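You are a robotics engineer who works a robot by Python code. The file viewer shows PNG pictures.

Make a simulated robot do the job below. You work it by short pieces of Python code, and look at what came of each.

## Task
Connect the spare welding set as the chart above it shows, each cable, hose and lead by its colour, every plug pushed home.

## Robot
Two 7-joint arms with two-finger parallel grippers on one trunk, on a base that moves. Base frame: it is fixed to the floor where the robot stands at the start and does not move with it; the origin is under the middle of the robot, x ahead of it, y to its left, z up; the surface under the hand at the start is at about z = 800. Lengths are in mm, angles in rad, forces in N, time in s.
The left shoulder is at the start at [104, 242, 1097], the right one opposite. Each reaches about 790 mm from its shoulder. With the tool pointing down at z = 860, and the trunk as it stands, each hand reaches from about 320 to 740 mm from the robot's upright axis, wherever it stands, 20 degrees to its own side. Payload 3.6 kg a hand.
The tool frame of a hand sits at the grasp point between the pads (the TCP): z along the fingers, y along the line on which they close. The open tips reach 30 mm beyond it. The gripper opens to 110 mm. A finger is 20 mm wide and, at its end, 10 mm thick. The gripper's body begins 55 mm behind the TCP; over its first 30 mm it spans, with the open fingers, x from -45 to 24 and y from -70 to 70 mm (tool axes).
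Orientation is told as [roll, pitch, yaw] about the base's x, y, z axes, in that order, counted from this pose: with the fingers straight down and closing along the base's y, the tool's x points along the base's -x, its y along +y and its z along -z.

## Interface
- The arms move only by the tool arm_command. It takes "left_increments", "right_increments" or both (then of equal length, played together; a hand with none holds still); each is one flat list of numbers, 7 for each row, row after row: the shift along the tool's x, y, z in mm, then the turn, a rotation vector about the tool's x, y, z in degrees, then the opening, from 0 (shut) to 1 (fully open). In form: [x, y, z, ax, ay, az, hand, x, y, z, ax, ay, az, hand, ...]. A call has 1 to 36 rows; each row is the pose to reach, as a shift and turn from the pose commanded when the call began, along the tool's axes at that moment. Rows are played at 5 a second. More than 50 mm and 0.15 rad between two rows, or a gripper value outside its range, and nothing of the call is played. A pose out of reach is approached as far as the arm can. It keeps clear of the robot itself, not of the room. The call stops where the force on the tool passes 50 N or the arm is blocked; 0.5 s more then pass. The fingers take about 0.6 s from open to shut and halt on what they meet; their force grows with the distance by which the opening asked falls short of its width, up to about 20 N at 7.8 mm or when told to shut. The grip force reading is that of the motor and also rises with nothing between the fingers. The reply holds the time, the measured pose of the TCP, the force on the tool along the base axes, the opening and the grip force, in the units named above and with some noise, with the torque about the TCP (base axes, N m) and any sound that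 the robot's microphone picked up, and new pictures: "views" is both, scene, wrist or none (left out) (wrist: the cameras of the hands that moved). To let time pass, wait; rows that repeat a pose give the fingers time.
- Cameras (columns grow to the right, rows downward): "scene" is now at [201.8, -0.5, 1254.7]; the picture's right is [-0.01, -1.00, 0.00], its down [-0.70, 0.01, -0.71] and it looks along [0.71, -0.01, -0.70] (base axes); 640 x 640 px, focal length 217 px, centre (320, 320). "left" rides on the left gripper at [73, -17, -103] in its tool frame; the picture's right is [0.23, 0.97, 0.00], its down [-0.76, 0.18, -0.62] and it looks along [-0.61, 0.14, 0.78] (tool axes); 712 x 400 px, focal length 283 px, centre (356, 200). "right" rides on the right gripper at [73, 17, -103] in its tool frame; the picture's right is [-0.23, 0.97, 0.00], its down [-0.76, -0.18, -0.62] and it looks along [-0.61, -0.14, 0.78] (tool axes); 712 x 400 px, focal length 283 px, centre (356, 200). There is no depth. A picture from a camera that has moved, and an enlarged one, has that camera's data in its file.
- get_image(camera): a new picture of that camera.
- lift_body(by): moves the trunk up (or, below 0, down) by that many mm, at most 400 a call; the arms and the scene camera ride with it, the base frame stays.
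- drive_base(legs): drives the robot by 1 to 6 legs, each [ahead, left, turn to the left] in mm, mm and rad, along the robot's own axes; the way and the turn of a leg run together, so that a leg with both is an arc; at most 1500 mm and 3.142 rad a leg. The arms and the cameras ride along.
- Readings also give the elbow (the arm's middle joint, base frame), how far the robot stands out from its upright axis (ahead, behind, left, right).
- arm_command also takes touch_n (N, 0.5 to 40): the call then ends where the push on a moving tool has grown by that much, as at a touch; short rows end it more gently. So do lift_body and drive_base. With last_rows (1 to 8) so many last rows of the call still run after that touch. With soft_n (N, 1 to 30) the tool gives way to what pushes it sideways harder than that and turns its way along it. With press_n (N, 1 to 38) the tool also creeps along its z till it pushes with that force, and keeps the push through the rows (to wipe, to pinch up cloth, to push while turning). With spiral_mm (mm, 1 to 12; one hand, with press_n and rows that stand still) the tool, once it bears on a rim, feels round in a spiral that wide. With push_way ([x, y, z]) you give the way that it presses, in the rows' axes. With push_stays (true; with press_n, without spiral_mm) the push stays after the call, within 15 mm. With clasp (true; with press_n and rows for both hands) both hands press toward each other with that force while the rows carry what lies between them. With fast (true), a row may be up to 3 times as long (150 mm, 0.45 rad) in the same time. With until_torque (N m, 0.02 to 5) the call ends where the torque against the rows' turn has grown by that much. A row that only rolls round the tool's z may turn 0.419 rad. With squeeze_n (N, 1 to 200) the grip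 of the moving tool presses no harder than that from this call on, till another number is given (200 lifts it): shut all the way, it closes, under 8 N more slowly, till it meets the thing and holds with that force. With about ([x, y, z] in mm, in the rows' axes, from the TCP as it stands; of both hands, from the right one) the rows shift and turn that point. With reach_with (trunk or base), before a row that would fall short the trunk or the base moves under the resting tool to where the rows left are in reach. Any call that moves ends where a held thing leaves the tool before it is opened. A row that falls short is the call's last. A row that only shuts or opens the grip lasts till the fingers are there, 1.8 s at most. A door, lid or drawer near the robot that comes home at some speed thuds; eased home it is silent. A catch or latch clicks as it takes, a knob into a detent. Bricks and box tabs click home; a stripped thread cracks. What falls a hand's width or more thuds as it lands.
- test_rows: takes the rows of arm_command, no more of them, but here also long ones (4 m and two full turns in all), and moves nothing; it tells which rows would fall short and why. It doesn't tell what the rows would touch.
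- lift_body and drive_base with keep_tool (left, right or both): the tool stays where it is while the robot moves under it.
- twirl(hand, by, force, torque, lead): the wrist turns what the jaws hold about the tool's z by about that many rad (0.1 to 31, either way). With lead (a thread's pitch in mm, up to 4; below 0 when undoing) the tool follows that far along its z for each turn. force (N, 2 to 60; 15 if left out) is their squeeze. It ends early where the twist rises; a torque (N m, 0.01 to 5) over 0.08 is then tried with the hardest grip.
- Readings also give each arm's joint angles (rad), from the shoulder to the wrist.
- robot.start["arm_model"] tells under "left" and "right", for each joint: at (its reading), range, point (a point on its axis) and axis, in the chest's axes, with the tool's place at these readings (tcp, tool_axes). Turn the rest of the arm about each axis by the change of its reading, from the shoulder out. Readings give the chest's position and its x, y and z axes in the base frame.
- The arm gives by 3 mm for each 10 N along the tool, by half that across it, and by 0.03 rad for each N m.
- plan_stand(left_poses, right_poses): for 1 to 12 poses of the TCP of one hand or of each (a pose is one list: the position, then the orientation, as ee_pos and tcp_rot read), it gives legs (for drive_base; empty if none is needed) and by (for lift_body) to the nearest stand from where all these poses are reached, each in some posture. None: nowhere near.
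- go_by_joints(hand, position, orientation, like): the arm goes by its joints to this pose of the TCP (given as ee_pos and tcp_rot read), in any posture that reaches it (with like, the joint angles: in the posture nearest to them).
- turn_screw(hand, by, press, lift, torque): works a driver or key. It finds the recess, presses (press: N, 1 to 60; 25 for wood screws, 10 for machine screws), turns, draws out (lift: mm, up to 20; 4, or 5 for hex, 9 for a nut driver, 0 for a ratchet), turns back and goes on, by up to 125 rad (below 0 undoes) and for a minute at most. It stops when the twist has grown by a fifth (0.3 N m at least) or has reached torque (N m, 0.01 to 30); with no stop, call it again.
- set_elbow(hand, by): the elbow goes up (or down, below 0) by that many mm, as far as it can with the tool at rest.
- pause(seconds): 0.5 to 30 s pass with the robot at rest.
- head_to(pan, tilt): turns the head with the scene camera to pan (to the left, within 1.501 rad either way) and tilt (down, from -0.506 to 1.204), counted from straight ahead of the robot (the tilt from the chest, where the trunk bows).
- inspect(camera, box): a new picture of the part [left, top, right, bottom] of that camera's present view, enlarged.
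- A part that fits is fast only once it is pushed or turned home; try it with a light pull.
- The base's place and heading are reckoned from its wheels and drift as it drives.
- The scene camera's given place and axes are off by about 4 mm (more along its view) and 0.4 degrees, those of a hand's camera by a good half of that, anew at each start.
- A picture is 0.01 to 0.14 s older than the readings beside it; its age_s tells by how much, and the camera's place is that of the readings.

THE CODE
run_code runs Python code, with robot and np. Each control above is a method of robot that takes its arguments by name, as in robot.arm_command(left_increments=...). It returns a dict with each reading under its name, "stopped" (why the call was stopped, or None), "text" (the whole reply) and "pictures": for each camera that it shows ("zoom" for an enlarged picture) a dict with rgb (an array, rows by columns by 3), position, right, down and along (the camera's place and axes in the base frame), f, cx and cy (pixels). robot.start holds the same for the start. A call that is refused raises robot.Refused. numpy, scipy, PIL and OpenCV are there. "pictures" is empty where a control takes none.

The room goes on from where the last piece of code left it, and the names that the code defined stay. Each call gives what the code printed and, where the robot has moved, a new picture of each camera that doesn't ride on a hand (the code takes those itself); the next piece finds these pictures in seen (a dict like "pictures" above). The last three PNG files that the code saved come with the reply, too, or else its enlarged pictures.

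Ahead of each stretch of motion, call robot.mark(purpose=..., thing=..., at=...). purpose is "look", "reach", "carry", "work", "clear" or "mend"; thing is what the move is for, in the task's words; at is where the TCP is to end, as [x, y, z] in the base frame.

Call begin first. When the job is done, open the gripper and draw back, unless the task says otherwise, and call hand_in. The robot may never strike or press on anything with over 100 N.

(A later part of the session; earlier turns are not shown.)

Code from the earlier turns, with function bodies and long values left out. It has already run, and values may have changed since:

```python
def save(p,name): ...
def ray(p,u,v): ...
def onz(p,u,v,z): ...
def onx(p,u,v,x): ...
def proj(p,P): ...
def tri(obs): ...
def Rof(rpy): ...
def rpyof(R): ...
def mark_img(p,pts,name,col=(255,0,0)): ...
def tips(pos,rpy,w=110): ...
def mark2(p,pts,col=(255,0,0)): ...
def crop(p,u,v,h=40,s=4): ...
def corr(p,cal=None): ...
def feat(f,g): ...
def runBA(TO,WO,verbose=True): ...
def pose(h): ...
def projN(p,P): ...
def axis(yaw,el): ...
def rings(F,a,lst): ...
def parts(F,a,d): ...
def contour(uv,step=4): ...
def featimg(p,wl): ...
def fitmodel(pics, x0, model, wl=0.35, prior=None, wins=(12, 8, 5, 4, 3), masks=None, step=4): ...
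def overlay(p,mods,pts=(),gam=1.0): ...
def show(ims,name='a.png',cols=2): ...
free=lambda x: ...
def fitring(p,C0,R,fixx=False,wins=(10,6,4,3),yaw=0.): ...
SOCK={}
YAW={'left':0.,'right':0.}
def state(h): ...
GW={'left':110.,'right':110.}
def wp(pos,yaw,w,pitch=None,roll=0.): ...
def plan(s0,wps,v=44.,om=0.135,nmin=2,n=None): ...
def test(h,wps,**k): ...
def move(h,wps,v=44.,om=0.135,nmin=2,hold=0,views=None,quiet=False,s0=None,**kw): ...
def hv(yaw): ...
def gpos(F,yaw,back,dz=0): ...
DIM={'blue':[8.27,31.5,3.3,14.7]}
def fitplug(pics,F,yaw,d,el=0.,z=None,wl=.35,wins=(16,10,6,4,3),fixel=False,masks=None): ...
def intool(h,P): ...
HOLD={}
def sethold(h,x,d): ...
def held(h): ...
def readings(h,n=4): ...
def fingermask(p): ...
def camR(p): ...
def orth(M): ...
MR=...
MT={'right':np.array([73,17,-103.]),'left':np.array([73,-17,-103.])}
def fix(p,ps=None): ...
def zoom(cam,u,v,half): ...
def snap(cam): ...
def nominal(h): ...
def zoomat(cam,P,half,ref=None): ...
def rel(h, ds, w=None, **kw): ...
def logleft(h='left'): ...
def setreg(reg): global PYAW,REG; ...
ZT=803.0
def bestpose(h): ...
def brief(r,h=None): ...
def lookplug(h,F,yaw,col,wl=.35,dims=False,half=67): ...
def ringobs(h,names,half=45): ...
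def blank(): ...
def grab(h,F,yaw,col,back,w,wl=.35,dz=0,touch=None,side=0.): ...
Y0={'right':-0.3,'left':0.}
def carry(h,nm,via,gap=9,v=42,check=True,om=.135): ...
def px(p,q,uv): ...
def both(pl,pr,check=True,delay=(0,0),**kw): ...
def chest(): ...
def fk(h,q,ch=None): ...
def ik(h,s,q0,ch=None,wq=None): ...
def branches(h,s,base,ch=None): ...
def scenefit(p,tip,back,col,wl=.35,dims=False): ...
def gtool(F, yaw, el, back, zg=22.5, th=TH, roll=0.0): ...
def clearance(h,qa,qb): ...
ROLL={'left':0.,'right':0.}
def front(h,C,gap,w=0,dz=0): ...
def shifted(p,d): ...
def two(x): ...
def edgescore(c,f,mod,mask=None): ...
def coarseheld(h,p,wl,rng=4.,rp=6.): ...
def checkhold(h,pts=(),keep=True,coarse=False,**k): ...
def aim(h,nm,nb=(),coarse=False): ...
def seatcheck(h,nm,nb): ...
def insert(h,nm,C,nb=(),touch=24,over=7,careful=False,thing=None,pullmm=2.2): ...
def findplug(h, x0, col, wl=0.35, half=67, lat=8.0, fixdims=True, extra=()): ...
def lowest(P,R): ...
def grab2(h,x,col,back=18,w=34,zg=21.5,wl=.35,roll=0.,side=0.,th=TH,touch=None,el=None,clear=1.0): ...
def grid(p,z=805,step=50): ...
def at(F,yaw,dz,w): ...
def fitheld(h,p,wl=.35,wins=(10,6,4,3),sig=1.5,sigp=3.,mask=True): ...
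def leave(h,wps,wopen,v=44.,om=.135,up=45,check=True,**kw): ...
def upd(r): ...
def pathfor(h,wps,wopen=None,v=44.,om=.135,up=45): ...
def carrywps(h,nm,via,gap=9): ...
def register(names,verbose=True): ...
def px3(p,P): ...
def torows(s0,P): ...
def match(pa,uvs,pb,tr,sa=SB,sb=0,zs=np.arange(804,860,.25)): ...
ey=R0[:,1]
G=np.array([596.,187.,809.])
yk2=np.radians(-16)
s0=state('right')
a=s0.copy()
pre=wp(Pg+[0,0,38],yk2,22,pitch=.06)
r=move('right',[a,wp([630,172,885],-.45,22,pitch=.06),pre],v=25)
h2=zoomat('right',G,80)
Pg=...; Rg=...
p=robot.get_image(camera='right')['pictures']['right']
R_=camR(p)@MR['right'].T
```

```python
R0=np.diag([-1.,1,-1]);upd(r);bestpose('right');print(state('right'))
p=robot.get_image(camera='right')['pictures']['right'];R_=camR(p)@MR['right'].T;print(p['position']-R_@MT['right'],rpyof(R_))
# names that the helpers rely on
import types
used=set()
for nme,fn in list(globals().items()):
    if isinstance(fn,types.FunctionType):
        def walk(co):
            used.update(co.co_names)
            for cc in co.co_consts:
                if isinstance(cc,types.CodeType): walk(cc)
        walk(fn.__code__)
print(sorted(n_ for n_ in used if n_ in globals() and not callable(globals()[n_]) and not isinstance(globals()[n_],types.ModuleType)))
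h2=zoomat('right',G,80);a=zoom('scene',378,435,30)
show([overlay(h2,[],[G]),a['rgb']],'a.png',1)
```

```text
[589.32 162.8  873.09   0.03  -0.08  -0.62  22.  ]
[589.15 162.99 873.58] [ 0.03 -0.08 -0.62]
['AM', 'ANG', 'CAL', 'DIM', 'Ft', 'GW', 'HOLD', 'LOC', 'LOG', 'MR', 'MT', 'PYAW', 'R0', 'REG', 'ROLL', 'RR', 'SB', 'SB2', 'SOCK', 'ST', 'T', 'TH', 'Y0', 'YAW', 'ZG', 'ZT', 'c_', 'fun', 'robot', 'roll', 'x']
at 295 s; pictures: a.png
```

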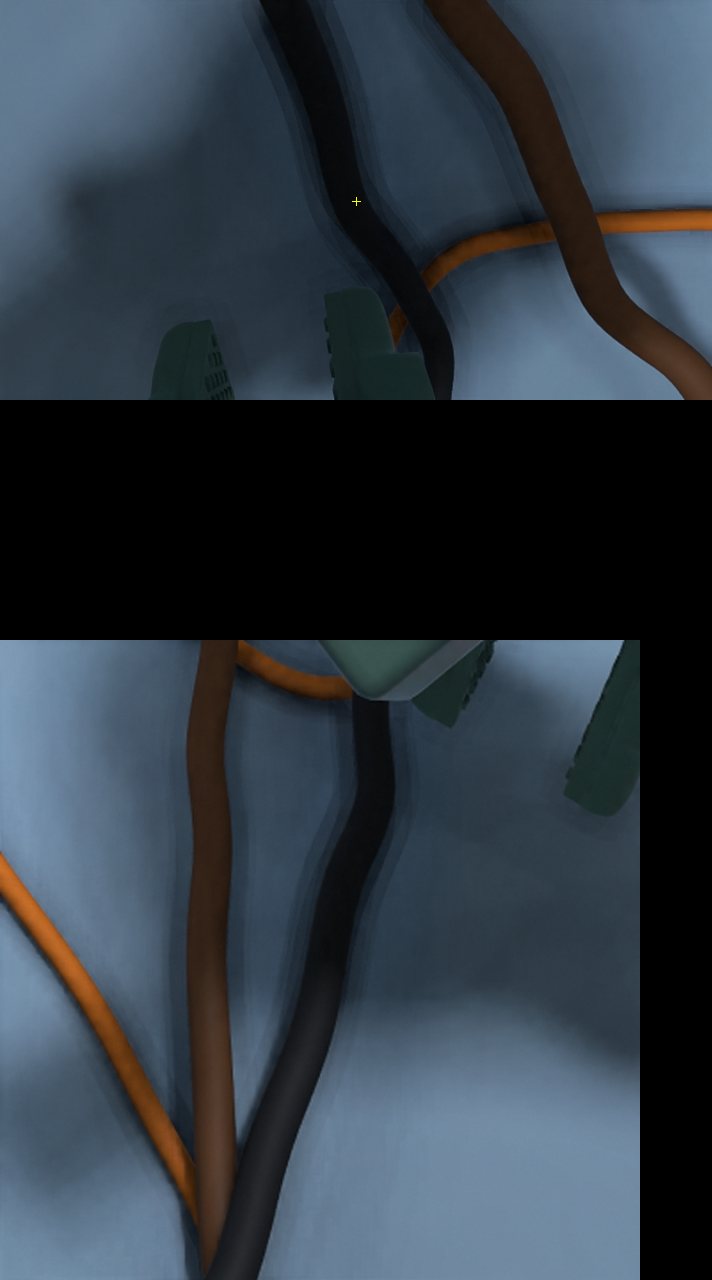

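```python
Rg=Rof([0,-.06,yk2]);Pg=G-Rg[:,2]*25;Pg[2]+=ZT+.8-lowest(Pg,Rg)
s0=state('right');t=wp(Pg,yk2,22,pitch=.06);a=t.copy();a[2]+=22
robot.mark(purpose='mend',thing='black cable behind its loose plug',at=Pg.tolist())
r=move('right',[a,t],v=18,om=.1)
if abs(r['right_contact_force'][2])<6:
    r=rel('right',[[0,0,0]],w=0)
bestpose('right');h2=zoomat('right',G,80)
show([snap('right')['rgb'],overlay(h2,[],[G])],'a.png',1)
```

```text
right t 296.5 pos [594.0, 187.7, 833.2] rot [0.001, -0.059, -0.275] F [0.2, -0.6, -0.2]  w 21.6 gf 0.0 q [2.05, 0.53, -2.16, 1.94, 1.9, -1.26, 2.01] elb [501.3, -50.5, 1160.7]
   rows 7 err [-0.56  0.29  1.65]
right t 297.0 pos [594.0, 187.0, 832.1] rot [0.001, -0.059, -0.275] F [0.3, 0.8, 0.0] [-0.02, 0.45, 0.05] M [0.03, 0.0, 0.0] w 7.6 | None []
at 297 s; pictures: scene, a.png
```

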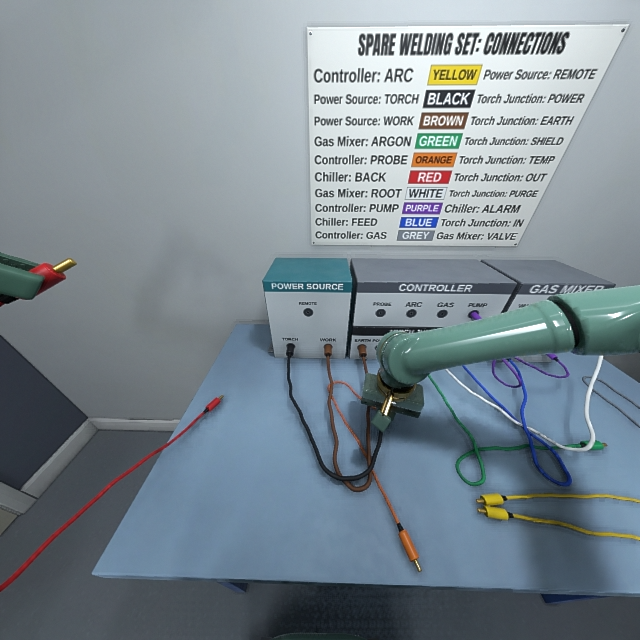

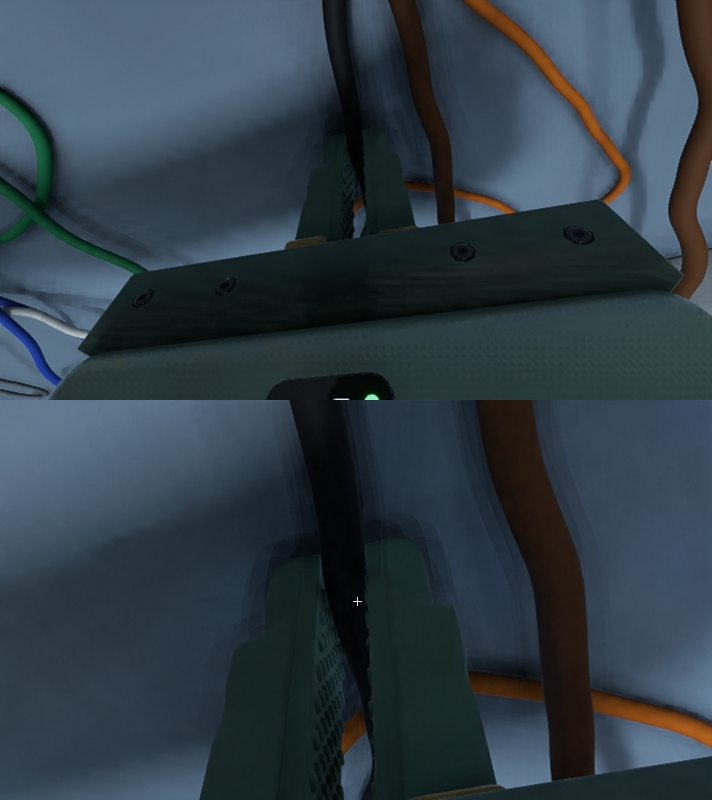

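```python
wps=[wp([575,203,848],-.4,0,pitch=.06),wp([535,240,868],-.45,0,pitch=.06),wp([530,228,925],-.15,0,pitch=0.),wp([535,205,935],.05,0,pitch=0.)]
t=test('right',wps,v=18,om=.08)
if 'every row is in reach' in t['text']:
    robot.mark(purpose='mend',thing='black cable: draw its plug into the open',at=wps[-1][:3].tolist())
    r=move('right',wps,v=18,om=.08)
    l=zoom('left',290,25,50)
    show([snap('right')['rgb'],l['rgb']],'a.png',1)
```

```text
13 every row is in reach
right t 300.2 pos [533.8, 204.7, 935.2] rot [-0.004, -0.001, 0.047] F [0.4, 0.1, -0.2]  w 7.5 gf 19.4 q [2.25, 0.58, -2.01, 2.15, 2.22, -1.46, 1.83] elb [475.3, -61.2, 1218.6]
   rows 13 err [-1.2 -0.3  0.2]
at 300 s; pictures: scene, a.png
```

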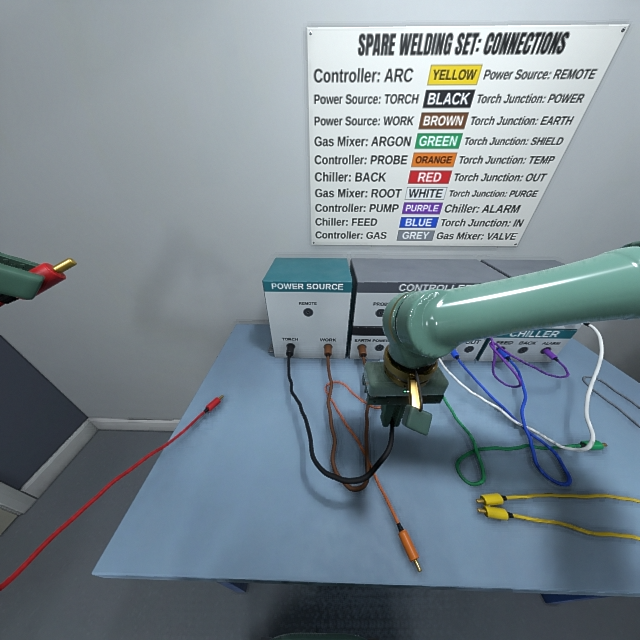

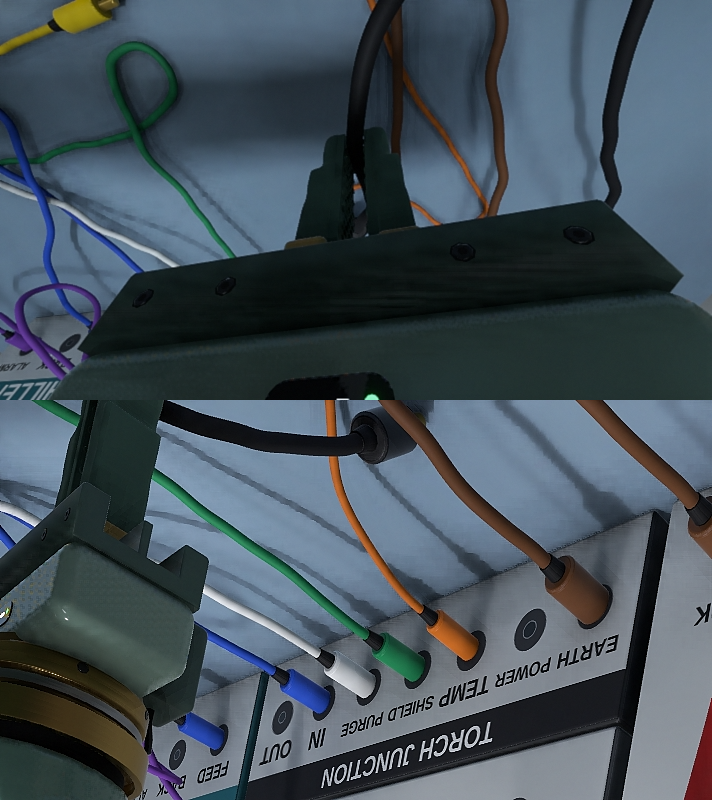

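```python
bestpose('right');h2=zoom('right',365,200,35);l=zoom('left',295,15,25)
show([h2['rgb'],l['rgb']],'a.png',1)
```

```text
at 300 s; pictures: a.png
```

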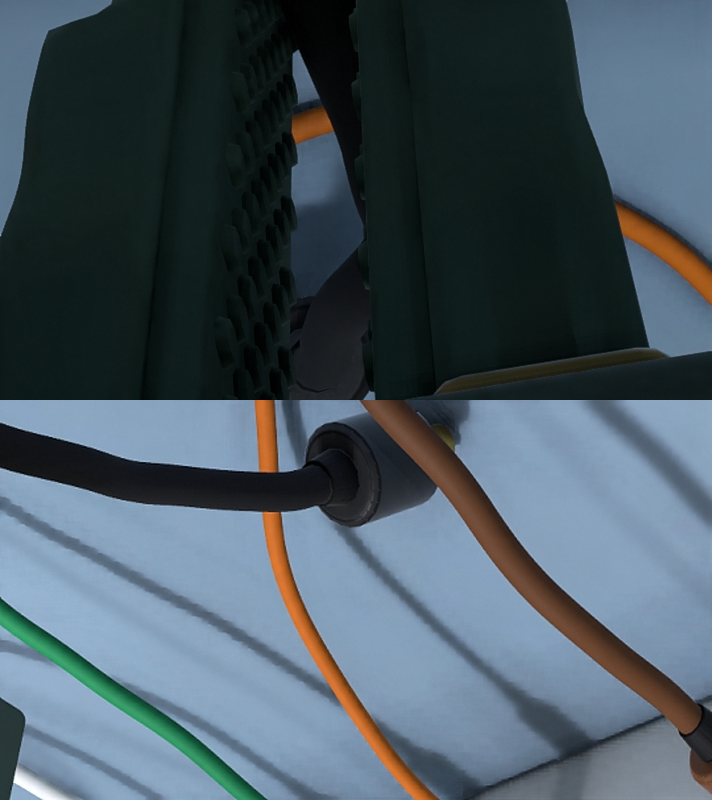

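```python
print(onz(corr(l),450,36,806), tri([(corr(l),345,75),(corr(h2),325,350)]))
```

```text
[682.81 178.31 806.  ] (array([651.27, 185.55, 842.93]), [array([0.1, 0.3]), array([ 0. , -0.4])])
at 300 s; pictures: none, as the robot has not moved
```

```python
wps=[wp([522,206,880],0,0,pitch=.03),wp([520,206,840],-.05,0,pitch=.06)]
robot.mark(purpose='mend',thing='black plug: lay it down in the open',at=wps[-1][:3].tolist())
r=move('right',wps,v=22,om=.08)
Fk=np.array([692,175,814.]);yk=np.radians(-12)
s=wp(gpos(Fk,yk,18,55),yk,34)
robot.mark(purpose='mend',thing='black plug that was pulled out of POWER',at=s[:3].tolist())
r=leave('right',[wp([590,195,905],-.15,34,pitch=.25),s],22,up=35,v=36)
bestpose('right');h2=zoomat('right',Fk-hv(yk)*10,67)
show([snap('right')['rgb'],overlay(h2,[(Fk,axis(yk,0),DIM['black'])],gam=.7)],'a.png',1)
```

```text
right t 301.9 pos [522.4, 206.9, 839.7] rot [0.005, -0.061, -0.044] F [0.8, -0.2, -0.2]  w 7.5 gf 20.9 q [2.05, 0.53, -2.12, 2.2, 1.8, -1.31, 2.08] elb [497.4, -50.8, 1161.2]
   rows 6 err [ 2.4  0.9 -0.3]
right t 304.1 pos [662.1, 181.2, 888.6] rot [-0.005, -0.437, -0.205] F [-0.7, 0.8, -0.2]  w 33.6 gf 0.0 q [2.13, 0.52, -2.13, 1.96, 1.62, -1.36, 2.13] elb [495.1, -46.3, 1188.0]
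   rows 8 err [-2.71  0.42  1.6 ]
at 304 s; pictures: scene, a.png
```

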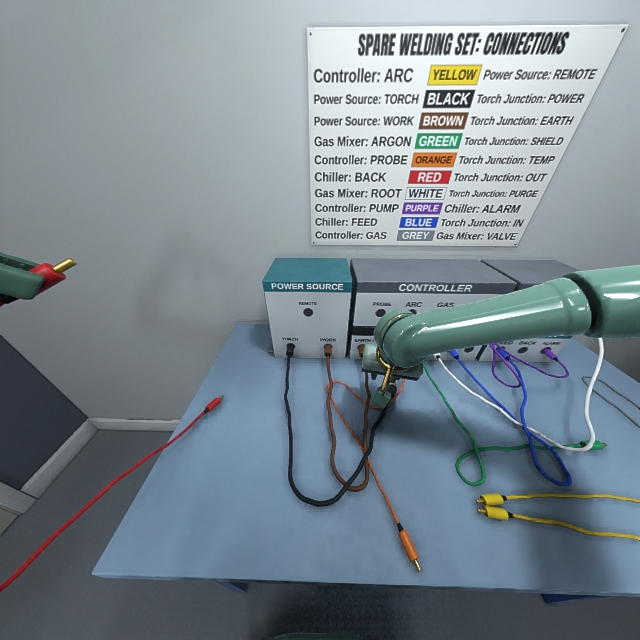

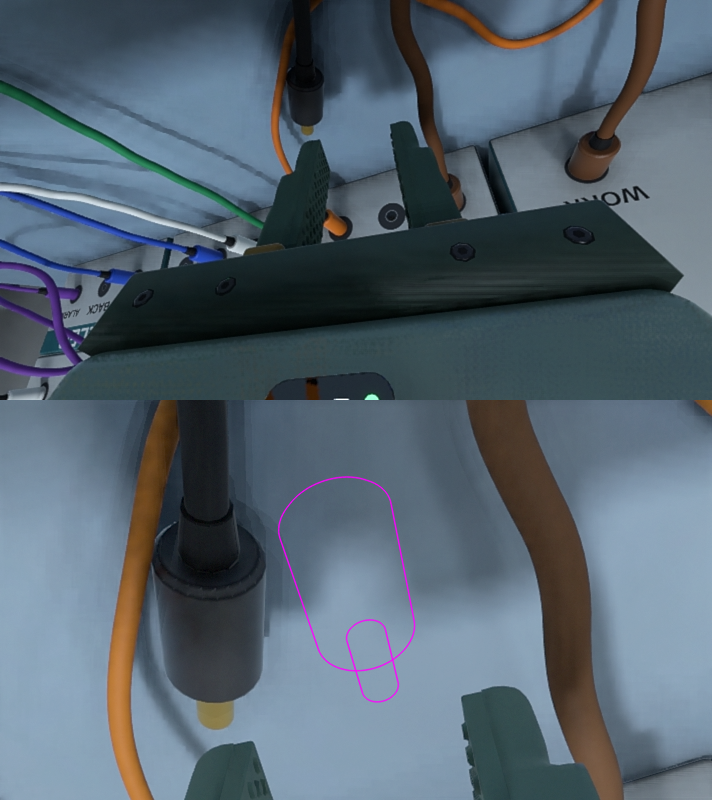

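```python
c=corr(h2);Tt=onz(c,216,322,814);Bb=onz(c,209,160,814);yk=np.arctan2(*(Tt-Bb)[[1,0]]);Fk=Tt-hv(yk)*18;print(Fk,np.degrees(yk))
x,p=findplug('right',np.r_[Fk,yk,0],'black',wl=1.,lat=4)
l=zoom('left',290,25,30);show([l['rgb'],p['rgb']],'b.png',1)
```

```text
[684.76 140.53 814.  ] -30.73642679736876
plug [685.68 139.73 812.11] [-30.82  -1.64] 0.42 115
at 304 s; pictures: a.png, b.png
```

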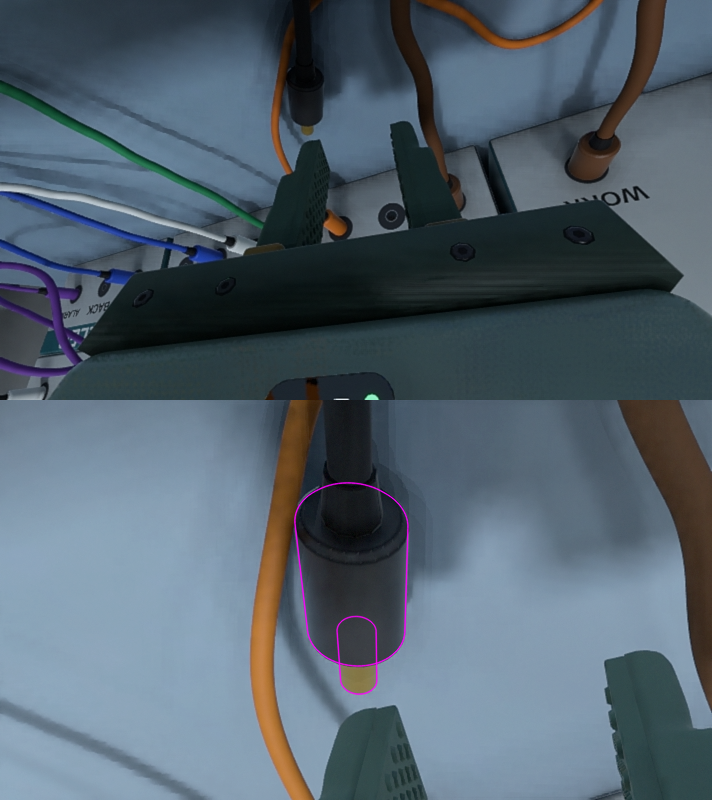

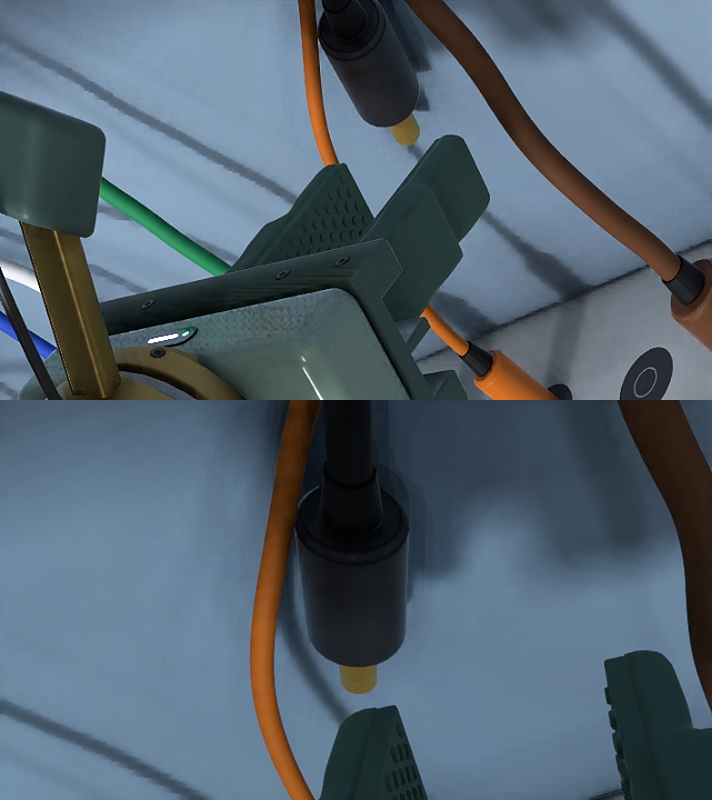

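```python
Or=match(p,[(304,10),(290,80),(278,130),(266,190),(262,240),(266,300),(280,350),(298,392)],l,[(305,-40),(307,0),(311,50),(313,100),(319,135),(329,165),(350,215),(385,275),(425,313),(450,338),(468,352)],sa=0,sb=0)
e1=hv(x[3]);e2=hv(x[3]+np.pi/2)
print(np.c_[(Or-x[:3])@e1,(Or-x[:3])@e2,Or[:,2]-ZT])
```

```text
(304, 10) [635.65 161.31 814.75] 0.1
(290, 80) [643.23 152.99 818.5 ] 0.2
(278, 130) [649.9  145.42 820.  ] 0.2
(266, 190) [657.56 136.95 824.  ] 0.3
(262, 240) [663.76 131.42 829.25] 0.2
(266, 300) [673.9 124.8 834.5] 0.2
(280, 350) [683.8  121.12 839.75] 0.3
(298, 392) [692.54 119.66 845.25] 0.1
[[-54.02  -7.1   11.75]
 [-43.24 -10.36  15.5 ]
 [-33.63 -13.45  17.  ]
 [-22.72 -16.79  21.  ]
 [-14.57 -18.36  26.25]
 [ -2.46 -18.85  31.5 ]
 [  7.92 -16.94  36.75]
 [ 16.18 -13.72  42.25]]
at 304 s; pictures: none, as the robot has not moved
```

```python
xk=x.copy();xk[4]=0;xk[2]=ZT+10.95
Pk,Rk=gtool(xk[:3],xk[3],0,18,20.3);Pk[2]+=max(0,ZT+1-lowest(Pk,Rk));lk=(Pk-xk[:3])@e1;print(Pk,lk)
def at(lon,lat,dz,w=28): return wp(Pk+e1*(lon-lk)+e2*lat+[0,0,dz],xk[3],w)
s0=state('right')
robot.mark(purpose='mend',thing='black plug that was pulled out of POWER',at=Pk.tolist())
P=np.vstack([plan(s0,[at(0,18,38),at(0,18,17)],v=16,om=.1),at(0,10,17),at(0,1,17),at(-3,.7,15),at(-10,.5,9),at(-19,.5,4),at(lk,.5,1),at(lk,.5,0)])
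r=upd(robot.arm_command(right_increments=torows(s0,P),touch_n=7));brief(r,'right');GW['right']=28;YAW['right']=xk[3]
bestpose('right');h2=zoomat('right',xk[:3]-e1*10,67)
show([snap('right')['rgb'],overlay(h2,[(xk[:3],axis(xk[3],0),DIM['black'])],gam=.7)],'a.png',1)
```

```text
[662.85 153.35 832.88] -26.579150713336293
right t 309.4 pos [665.3, 153.6, 832.4] rot [0.001, -0.432, -0.544] F [1.1, -0.5, 1.9]  w 27.8 gf 0.2 q [2.04, 0.47, -2.22, 1.87, 1.58, -1.39, 2.47] elb [502.7, -35.3, 1153.1]
at 309 s; pictures: scene, a.png
```

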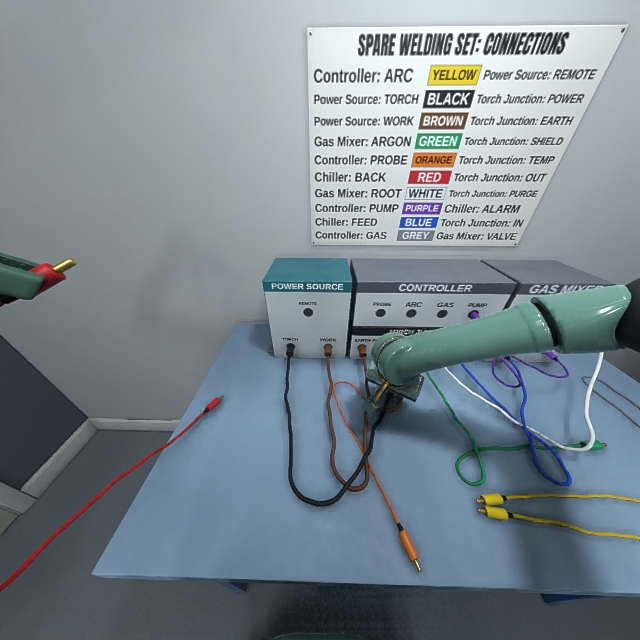

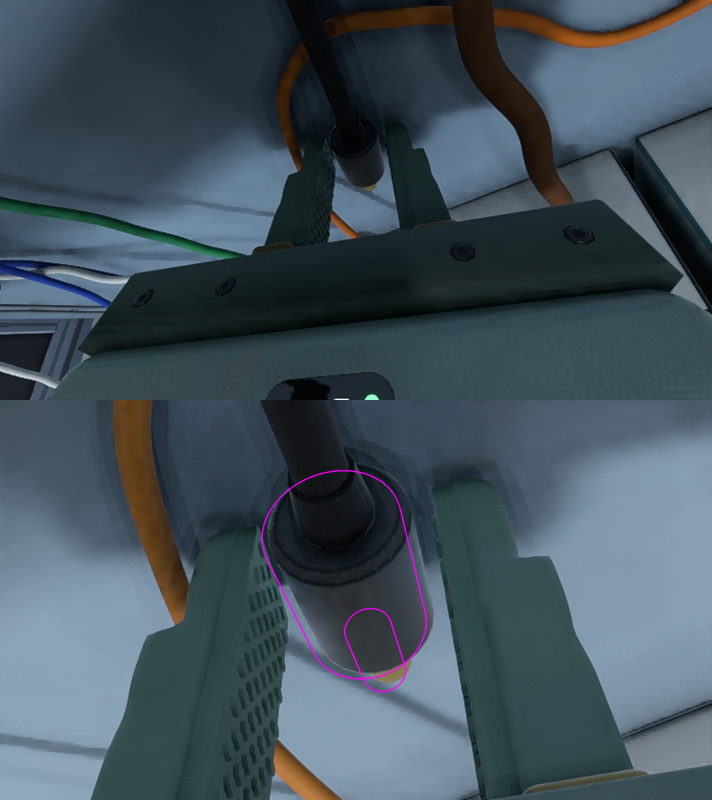

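```python
r=rel('right',[[0,0,0]],w=0);bestpose('right')
Pn,Rn=pose('right');Fh=Rn.T@(xk[:3]-Pn);Fh[1]=Y0['right']
HOLD['right']=dict(F=Fh,a=Rn.T@axis(xk[3],0),d=DIM['black'],wl=1.,col='black');print(Fh)
_=checkhold('right',coarse=True,sig=1.5,sigp=4)
```

```text
right t 310.0 pos [663.9, 152.8, 830.4] rot [-0.001, -0.434, -0.543] F [0.2, -0.3, 2.3] [0.52, -0.57, 1.59] M [-0.06, -0.03, 0.03] w 20.7 | None []
[-16.01  -0.35  26.41]
coarse [-13.01  -0.35  26.41] 27.9
held F [-13.12  26.16] pitch 26.8 e 0.57 136
at 310 s; pictures: scene, a.png
```

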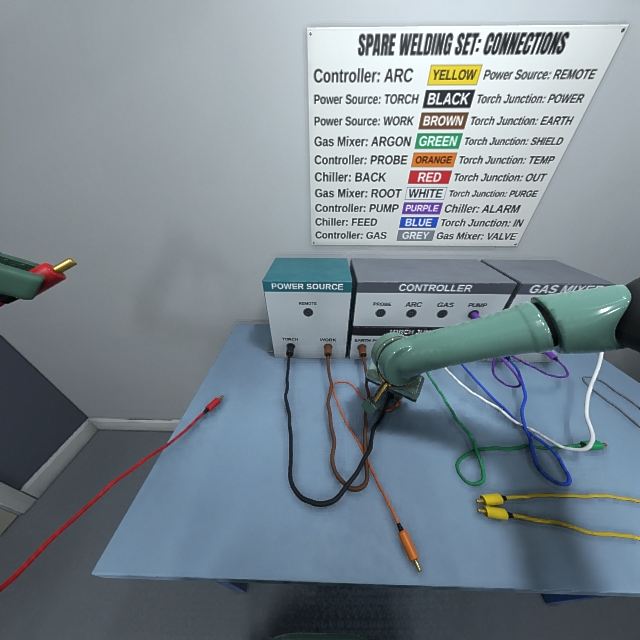

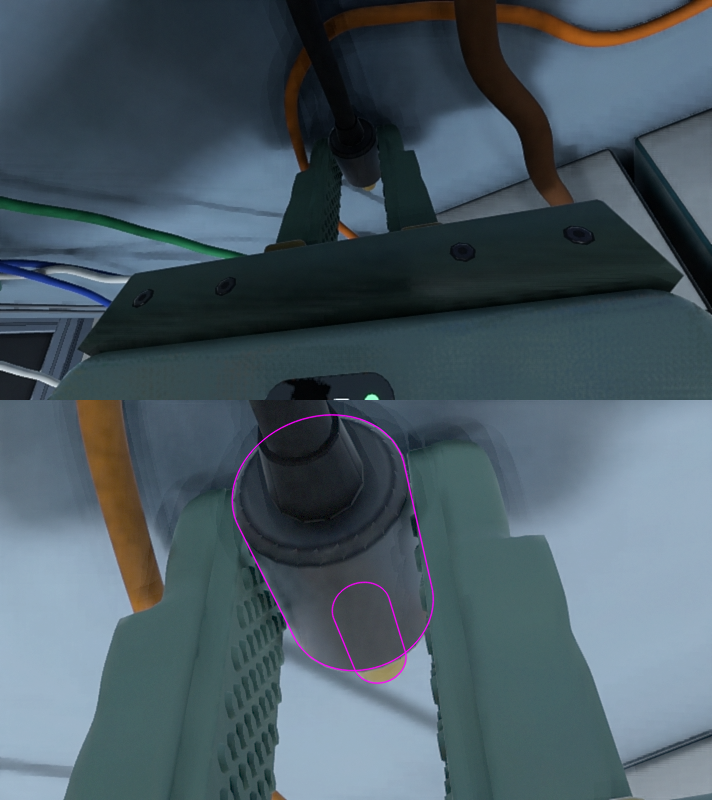

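```python
d_=-e1*4.5+[0,0,.7]
r=rel('right',[[0,0,0],d_,d_],w=[26,26,0]);bestpose('right')
HOLD['right']['F']=HOLD['right']['F']+[-4,0,2.5]
_=checkhold('right',coarse=True,sig=1.5,sigp=4)
```

```text
right t 311.2 pos [660.3, 155.0, 831.2] rot [-0.001, -0.436, -0.542] F [0.6, -0.8, 2.0] None M [0.0, -0.02, -0.04] w 20.7 | None []
coarse [-16.12  -0.35  28.66] 26.8
held F [-15.04  27.06] pitch 27.0 e 0.56 126
at 311 s; pictures: scene, a.png
```

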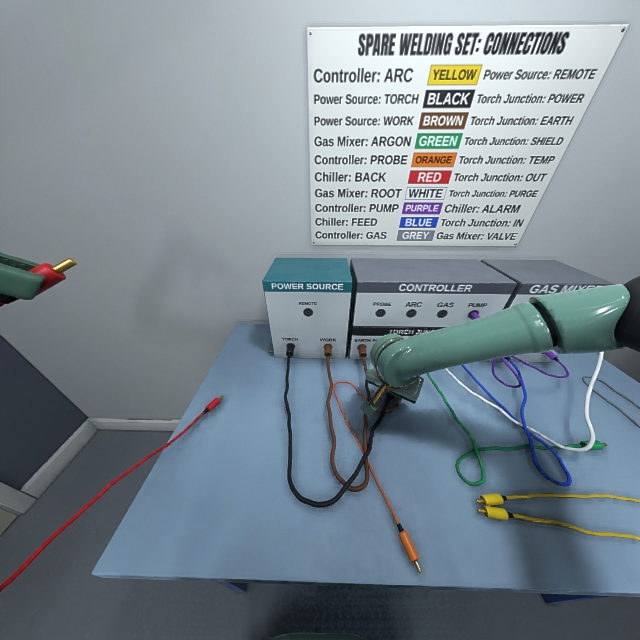

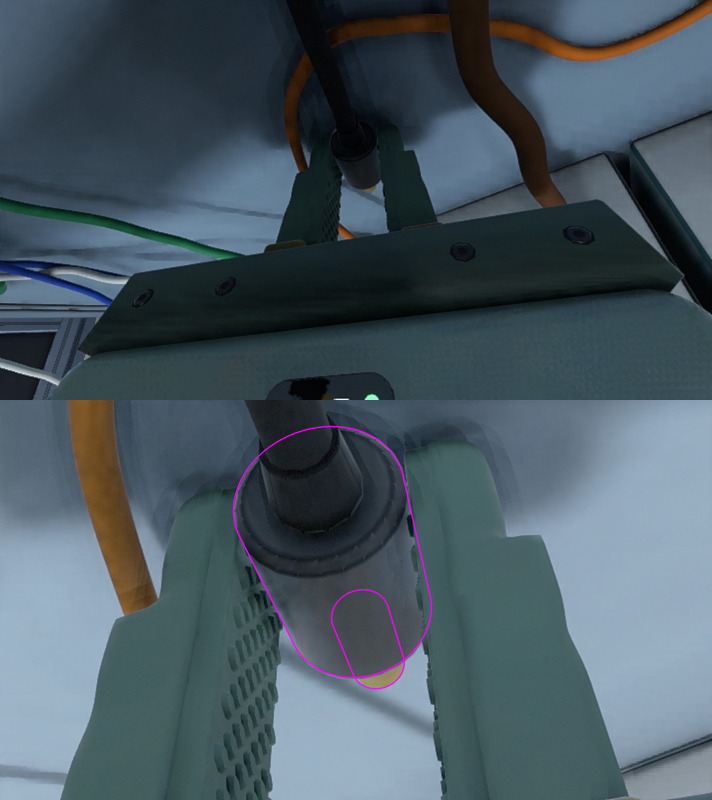

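```python
ROLL['right']=0.
robot.mark(purpose='mend',thing='black plug back into POWER',at=front('right',SOCK['POWER'],9)[:3].tolist())
r=carry('right','POWER',[wp([668,168,856],-.4,0),wp([692,168,880],-.15,0,pitch=.46)],v=20,om=.1)
if r and not r['stopped']: C,ok=aim('right','POWER',['PROBE','ARC'])
```

```text
right t 313.5 pos [743.9, 160.6, 869.9] rot [0.003, -0.476, 0.003] F [0.1, -0.2, -0.8]  w 20.7 gf 20.2 q [2.01, 0.56, -2.08, 1.67, 1.53, -1.14, 1.6] elb [499.1, -59.2, 1148.7]
   rows 9 err [0.38 0.02 0.01]
held F [-15.39  27.19] pitch 27.4 e 0.63 98
POWER ring [795.09 160.92 852.34] 0.07 29 | from neighbours [796.2  160.17 852.6 ] | map [796.2  160.17 852.6 ] | tip [788.56 160.52 852.23]
  use [795.09 160.92 852.34] tip->hole [6.53 0.39 0.11] OK
at 313 s; pictures: scene, a.png
```

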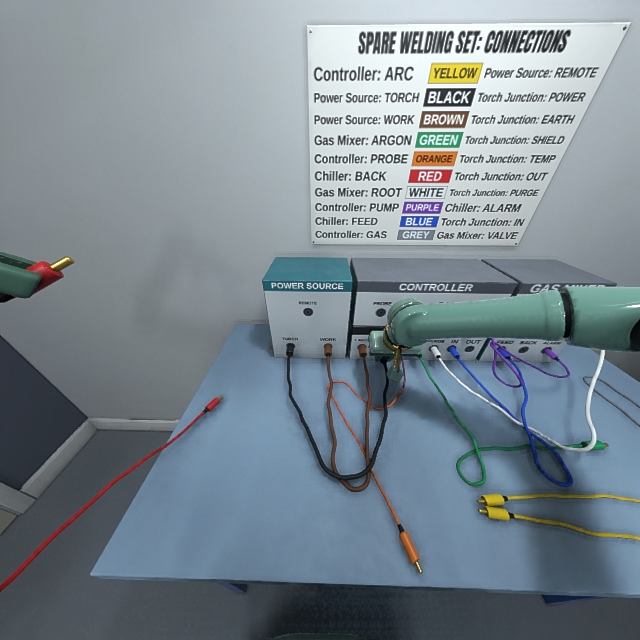

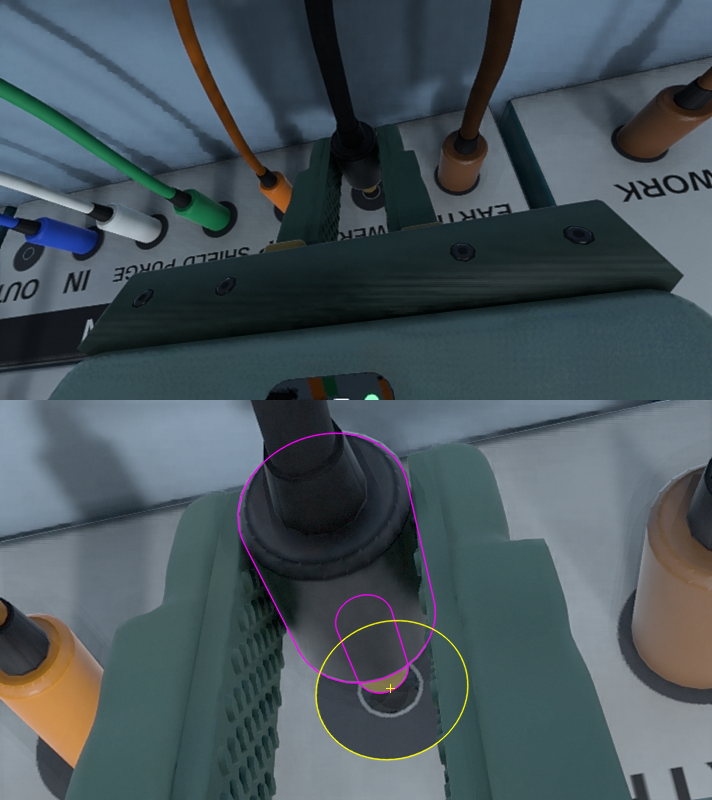

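```python
r=insert('right','POWER',C,[],touch=28,over=8)
```

```text
right t 316.0 pos [768.5, 160.8, 870.1] rot [0.0, -0.464, -0.003] F [-18.8, -3.1, 1.6]  w 20.7 gf 19.9 q [1.97, 0.51, -2.05, 1.52, 1.6, -1.13, 1.49] elb [506.4, -42.2, 1138.3]
  STOP: None ['heard: snap']
  gap to panel 0.4
right t 316.8 pos [767.6, 160.2, 871.1] rot [0.0, -0.481, -0.003] F [7.1, -0.2, -2.1] [7.53, -1.53, -2.23] M [-0.05, -0.09, -0.06] w 20.7 | None []
held F [-15.67  27.12] pitch 26.4 e 0.5 102
at 317 s; pictures: scene, a.png
```

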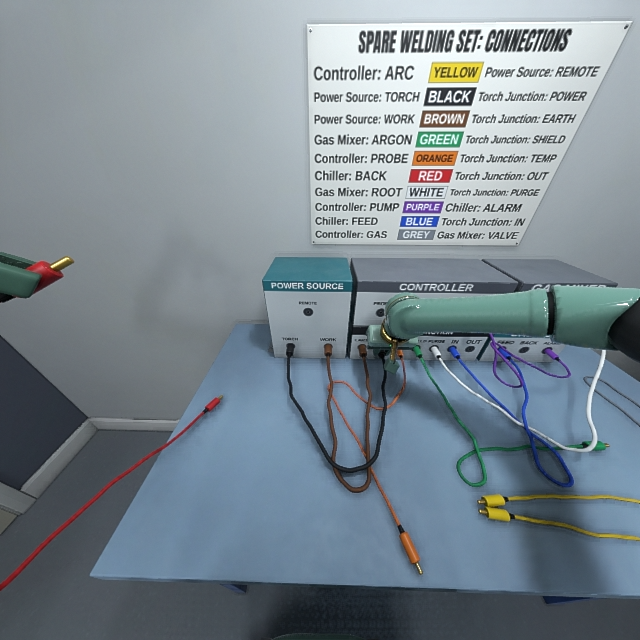

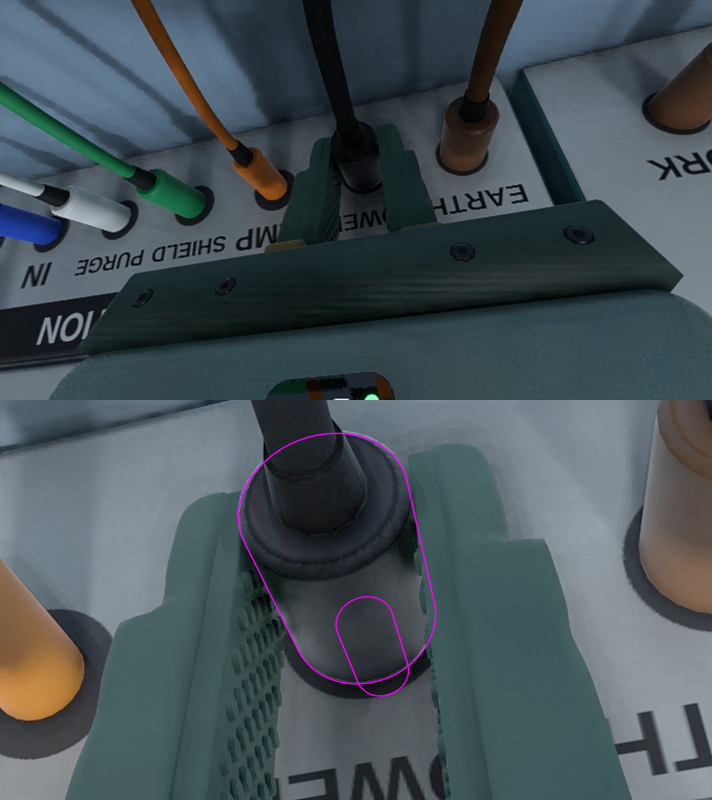

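```python
o=zoom('scene',411,552,28);tq=zoom('left',432,15,22);t2=zoom('scene',310,350,30)
show([o['rgb'],t2['rgb']],'a.png',2);show([tq['rgb']],'b.png',1)
```

```text
at 317 s; pictures: a.png, b.png
```

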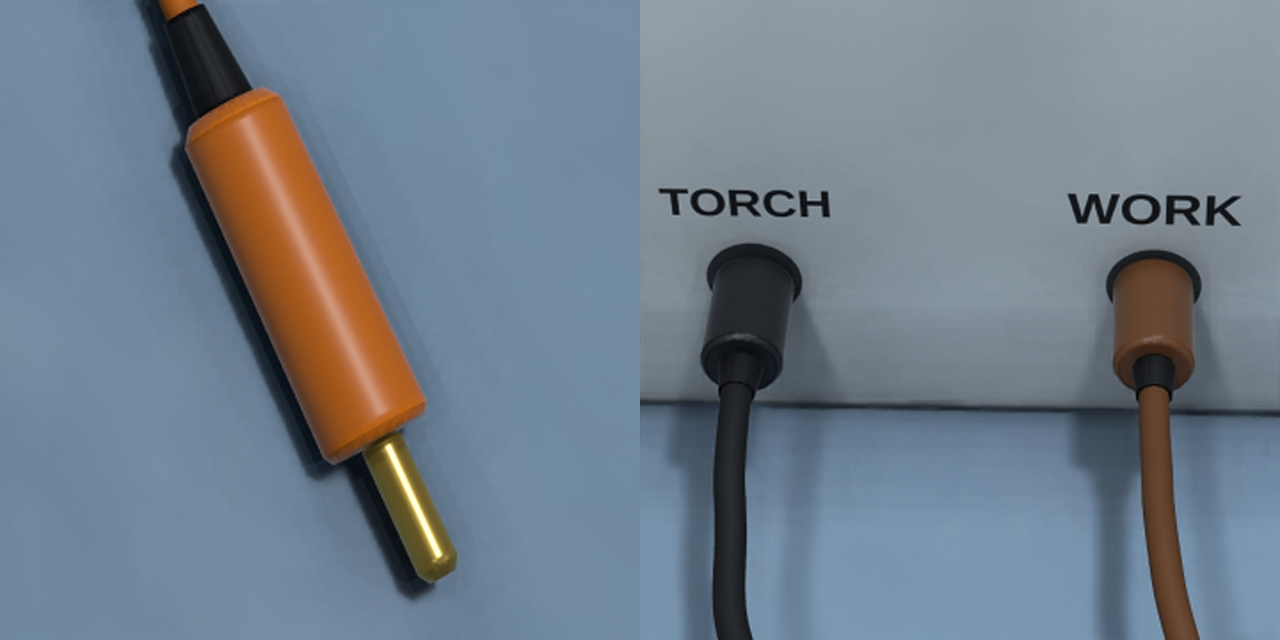

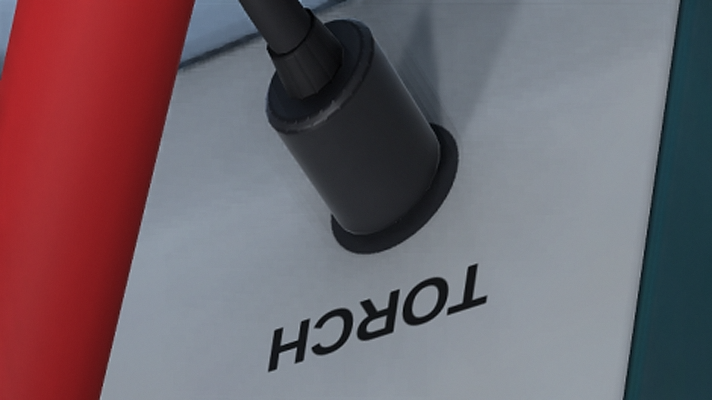

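```python
Fo2,yo2,d,m=scenefit(o,(441,577),(232,118),'orange');yo2=yo2%(2*np.pi)
s=wp(gpos(Fo2,yo2,18,48),yo2,30)
robot.mark(purpose='reach',thing='second orange plug',at=s[:3].tolist())
r=leave('right',[wp([660,170,960],.45,30),wp([555,195,965],1.7,30),wp([450,195,930],3.0,30),s],32)
if r and not r['stopped']: x,p=findplug('right',np.r_[Fo2,yo2,0],'orange')
```

```text
orange F [377.37 187.   810.45] yaw -160.9 e 0.06 277
right t 323.9 pos [403.2, 195.3, 880.8] rot [-0.002, -0.438, -2.804] F [-0.2, 0.6, 0.4]  w 30.6 gf 0.1 q [1.76, 0.6, -1.71, 2.31, 2.47, -1.88, -1.17] elb [495.5, -64.9, 1087.1]
   rows 30 err [-0.44 -0.81  0.8 ]
plug [379.1  187.21 809.82] [198.85  -1.46] 0.4 107
at 324 s; pictures: scene, a.png
```

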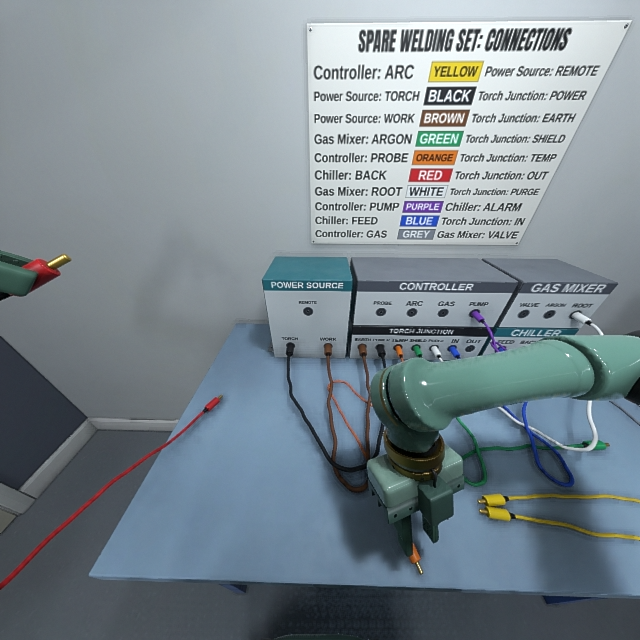

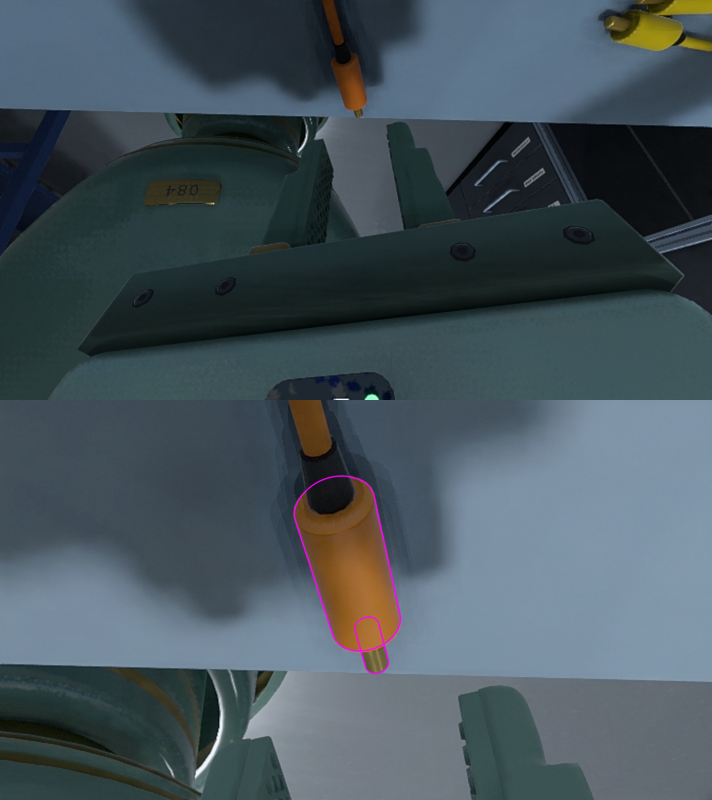

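```python
x[4]=0
robot.mark(purpose='reach',thing='second orange plug',at=gpos(x[:3],x[3],18).tolist())
_=grab2('right',x,'orange',w=28,back=17.5,clear=-.3)
```

```text
TCP [404.26 195.8  831.58] lifted 2.3
right t 325.6 pos [404.2, 195.7, 830.8] rot [0.0, -0.438, -2.815] F [0.3, -0.2, 4.9]  w 13.9 gf 20.6 q [1.62, 0.59, -1.76, 2.26, 2.3, -1.86, -1.2] elb [493.3, -64.4, 1047.7]
expected [-14.9   -0.35  30.96]
coarse [-15.9   -0.35  30.96] 25.0
held F [-16.31  31.27] pitch 25.3 e 0.47 92
at 326 s; pictures: scene, a.png
```

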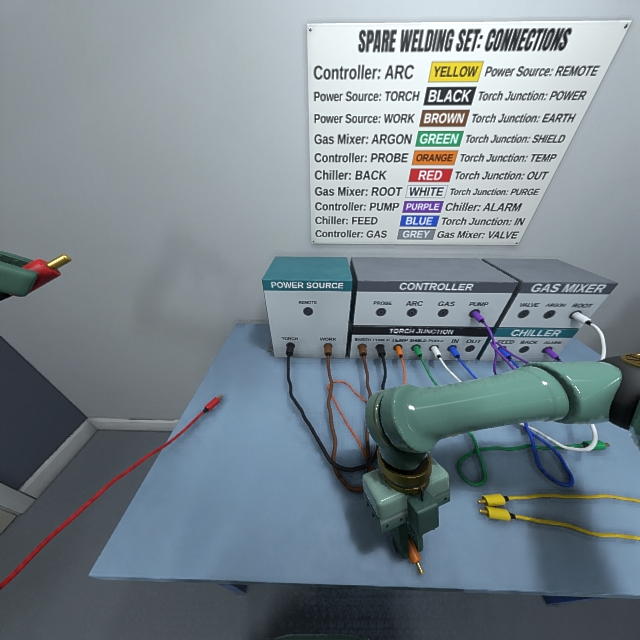

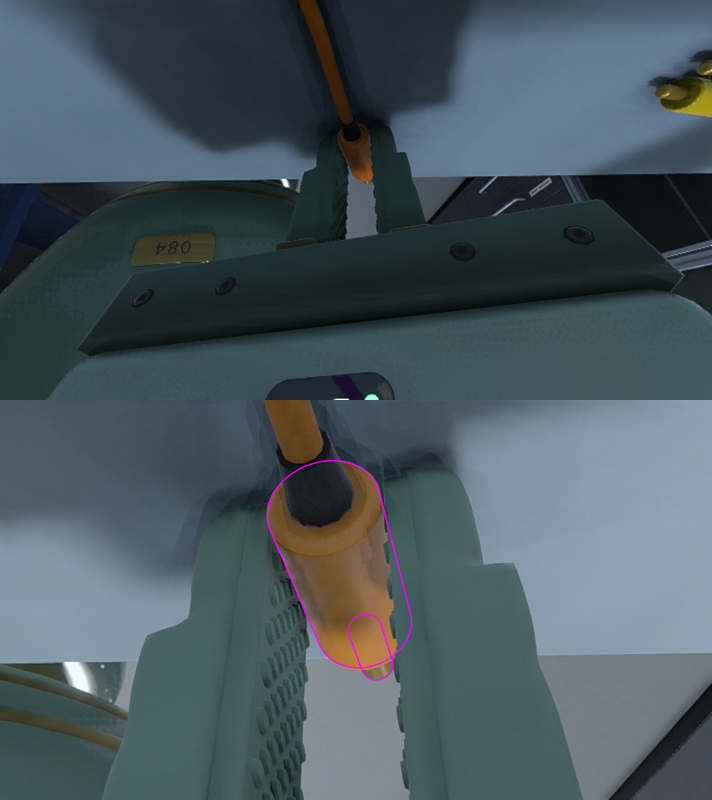

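```python
ROLL['right']=0.
robot.mark(purpose='carry',thing='orange plug to PROBE',at=front('right',SOCK['PROBE'],9)[:3].tolist())
wps=[wp([408,190,862],3.42,0),wp([475,180,930],2.65,0),wp([560,170,980],1.6,0)]
t=test('right',wps,v=30,om=.125)
if 'every row is in reach' in t['text']:
    r=move('right',wps,v=30,om=.125);bestpose('right')
    _=checkhold('right',coarse=True,sig=1.5,sigp=4)
    a=zoom('scene',385,420,100);show([a['rgb']],'b.png',1)
```

```text
17 every row is in reach
right t 329.5 pos [561.5, 169.4, 978.4] rot [0.002, -0.439, 1.6] F [-0.7, 0.1, -0.1]  w 13.9 gf 19.6 q [2.05, 0.99, -1.71, 2.12, 2.33, -1.39, -0.12] elb [416.1, -159.1, 1149.9]
   rows 17 err [ 1.5 -0.6 -1.6]
coarse [-17.31  -0.35  33.27] 25.3
held F [-16.59  31.78] pitch 25.8 e 0.56 86
at 330 s; pictures: scene, a.png, b.png
```

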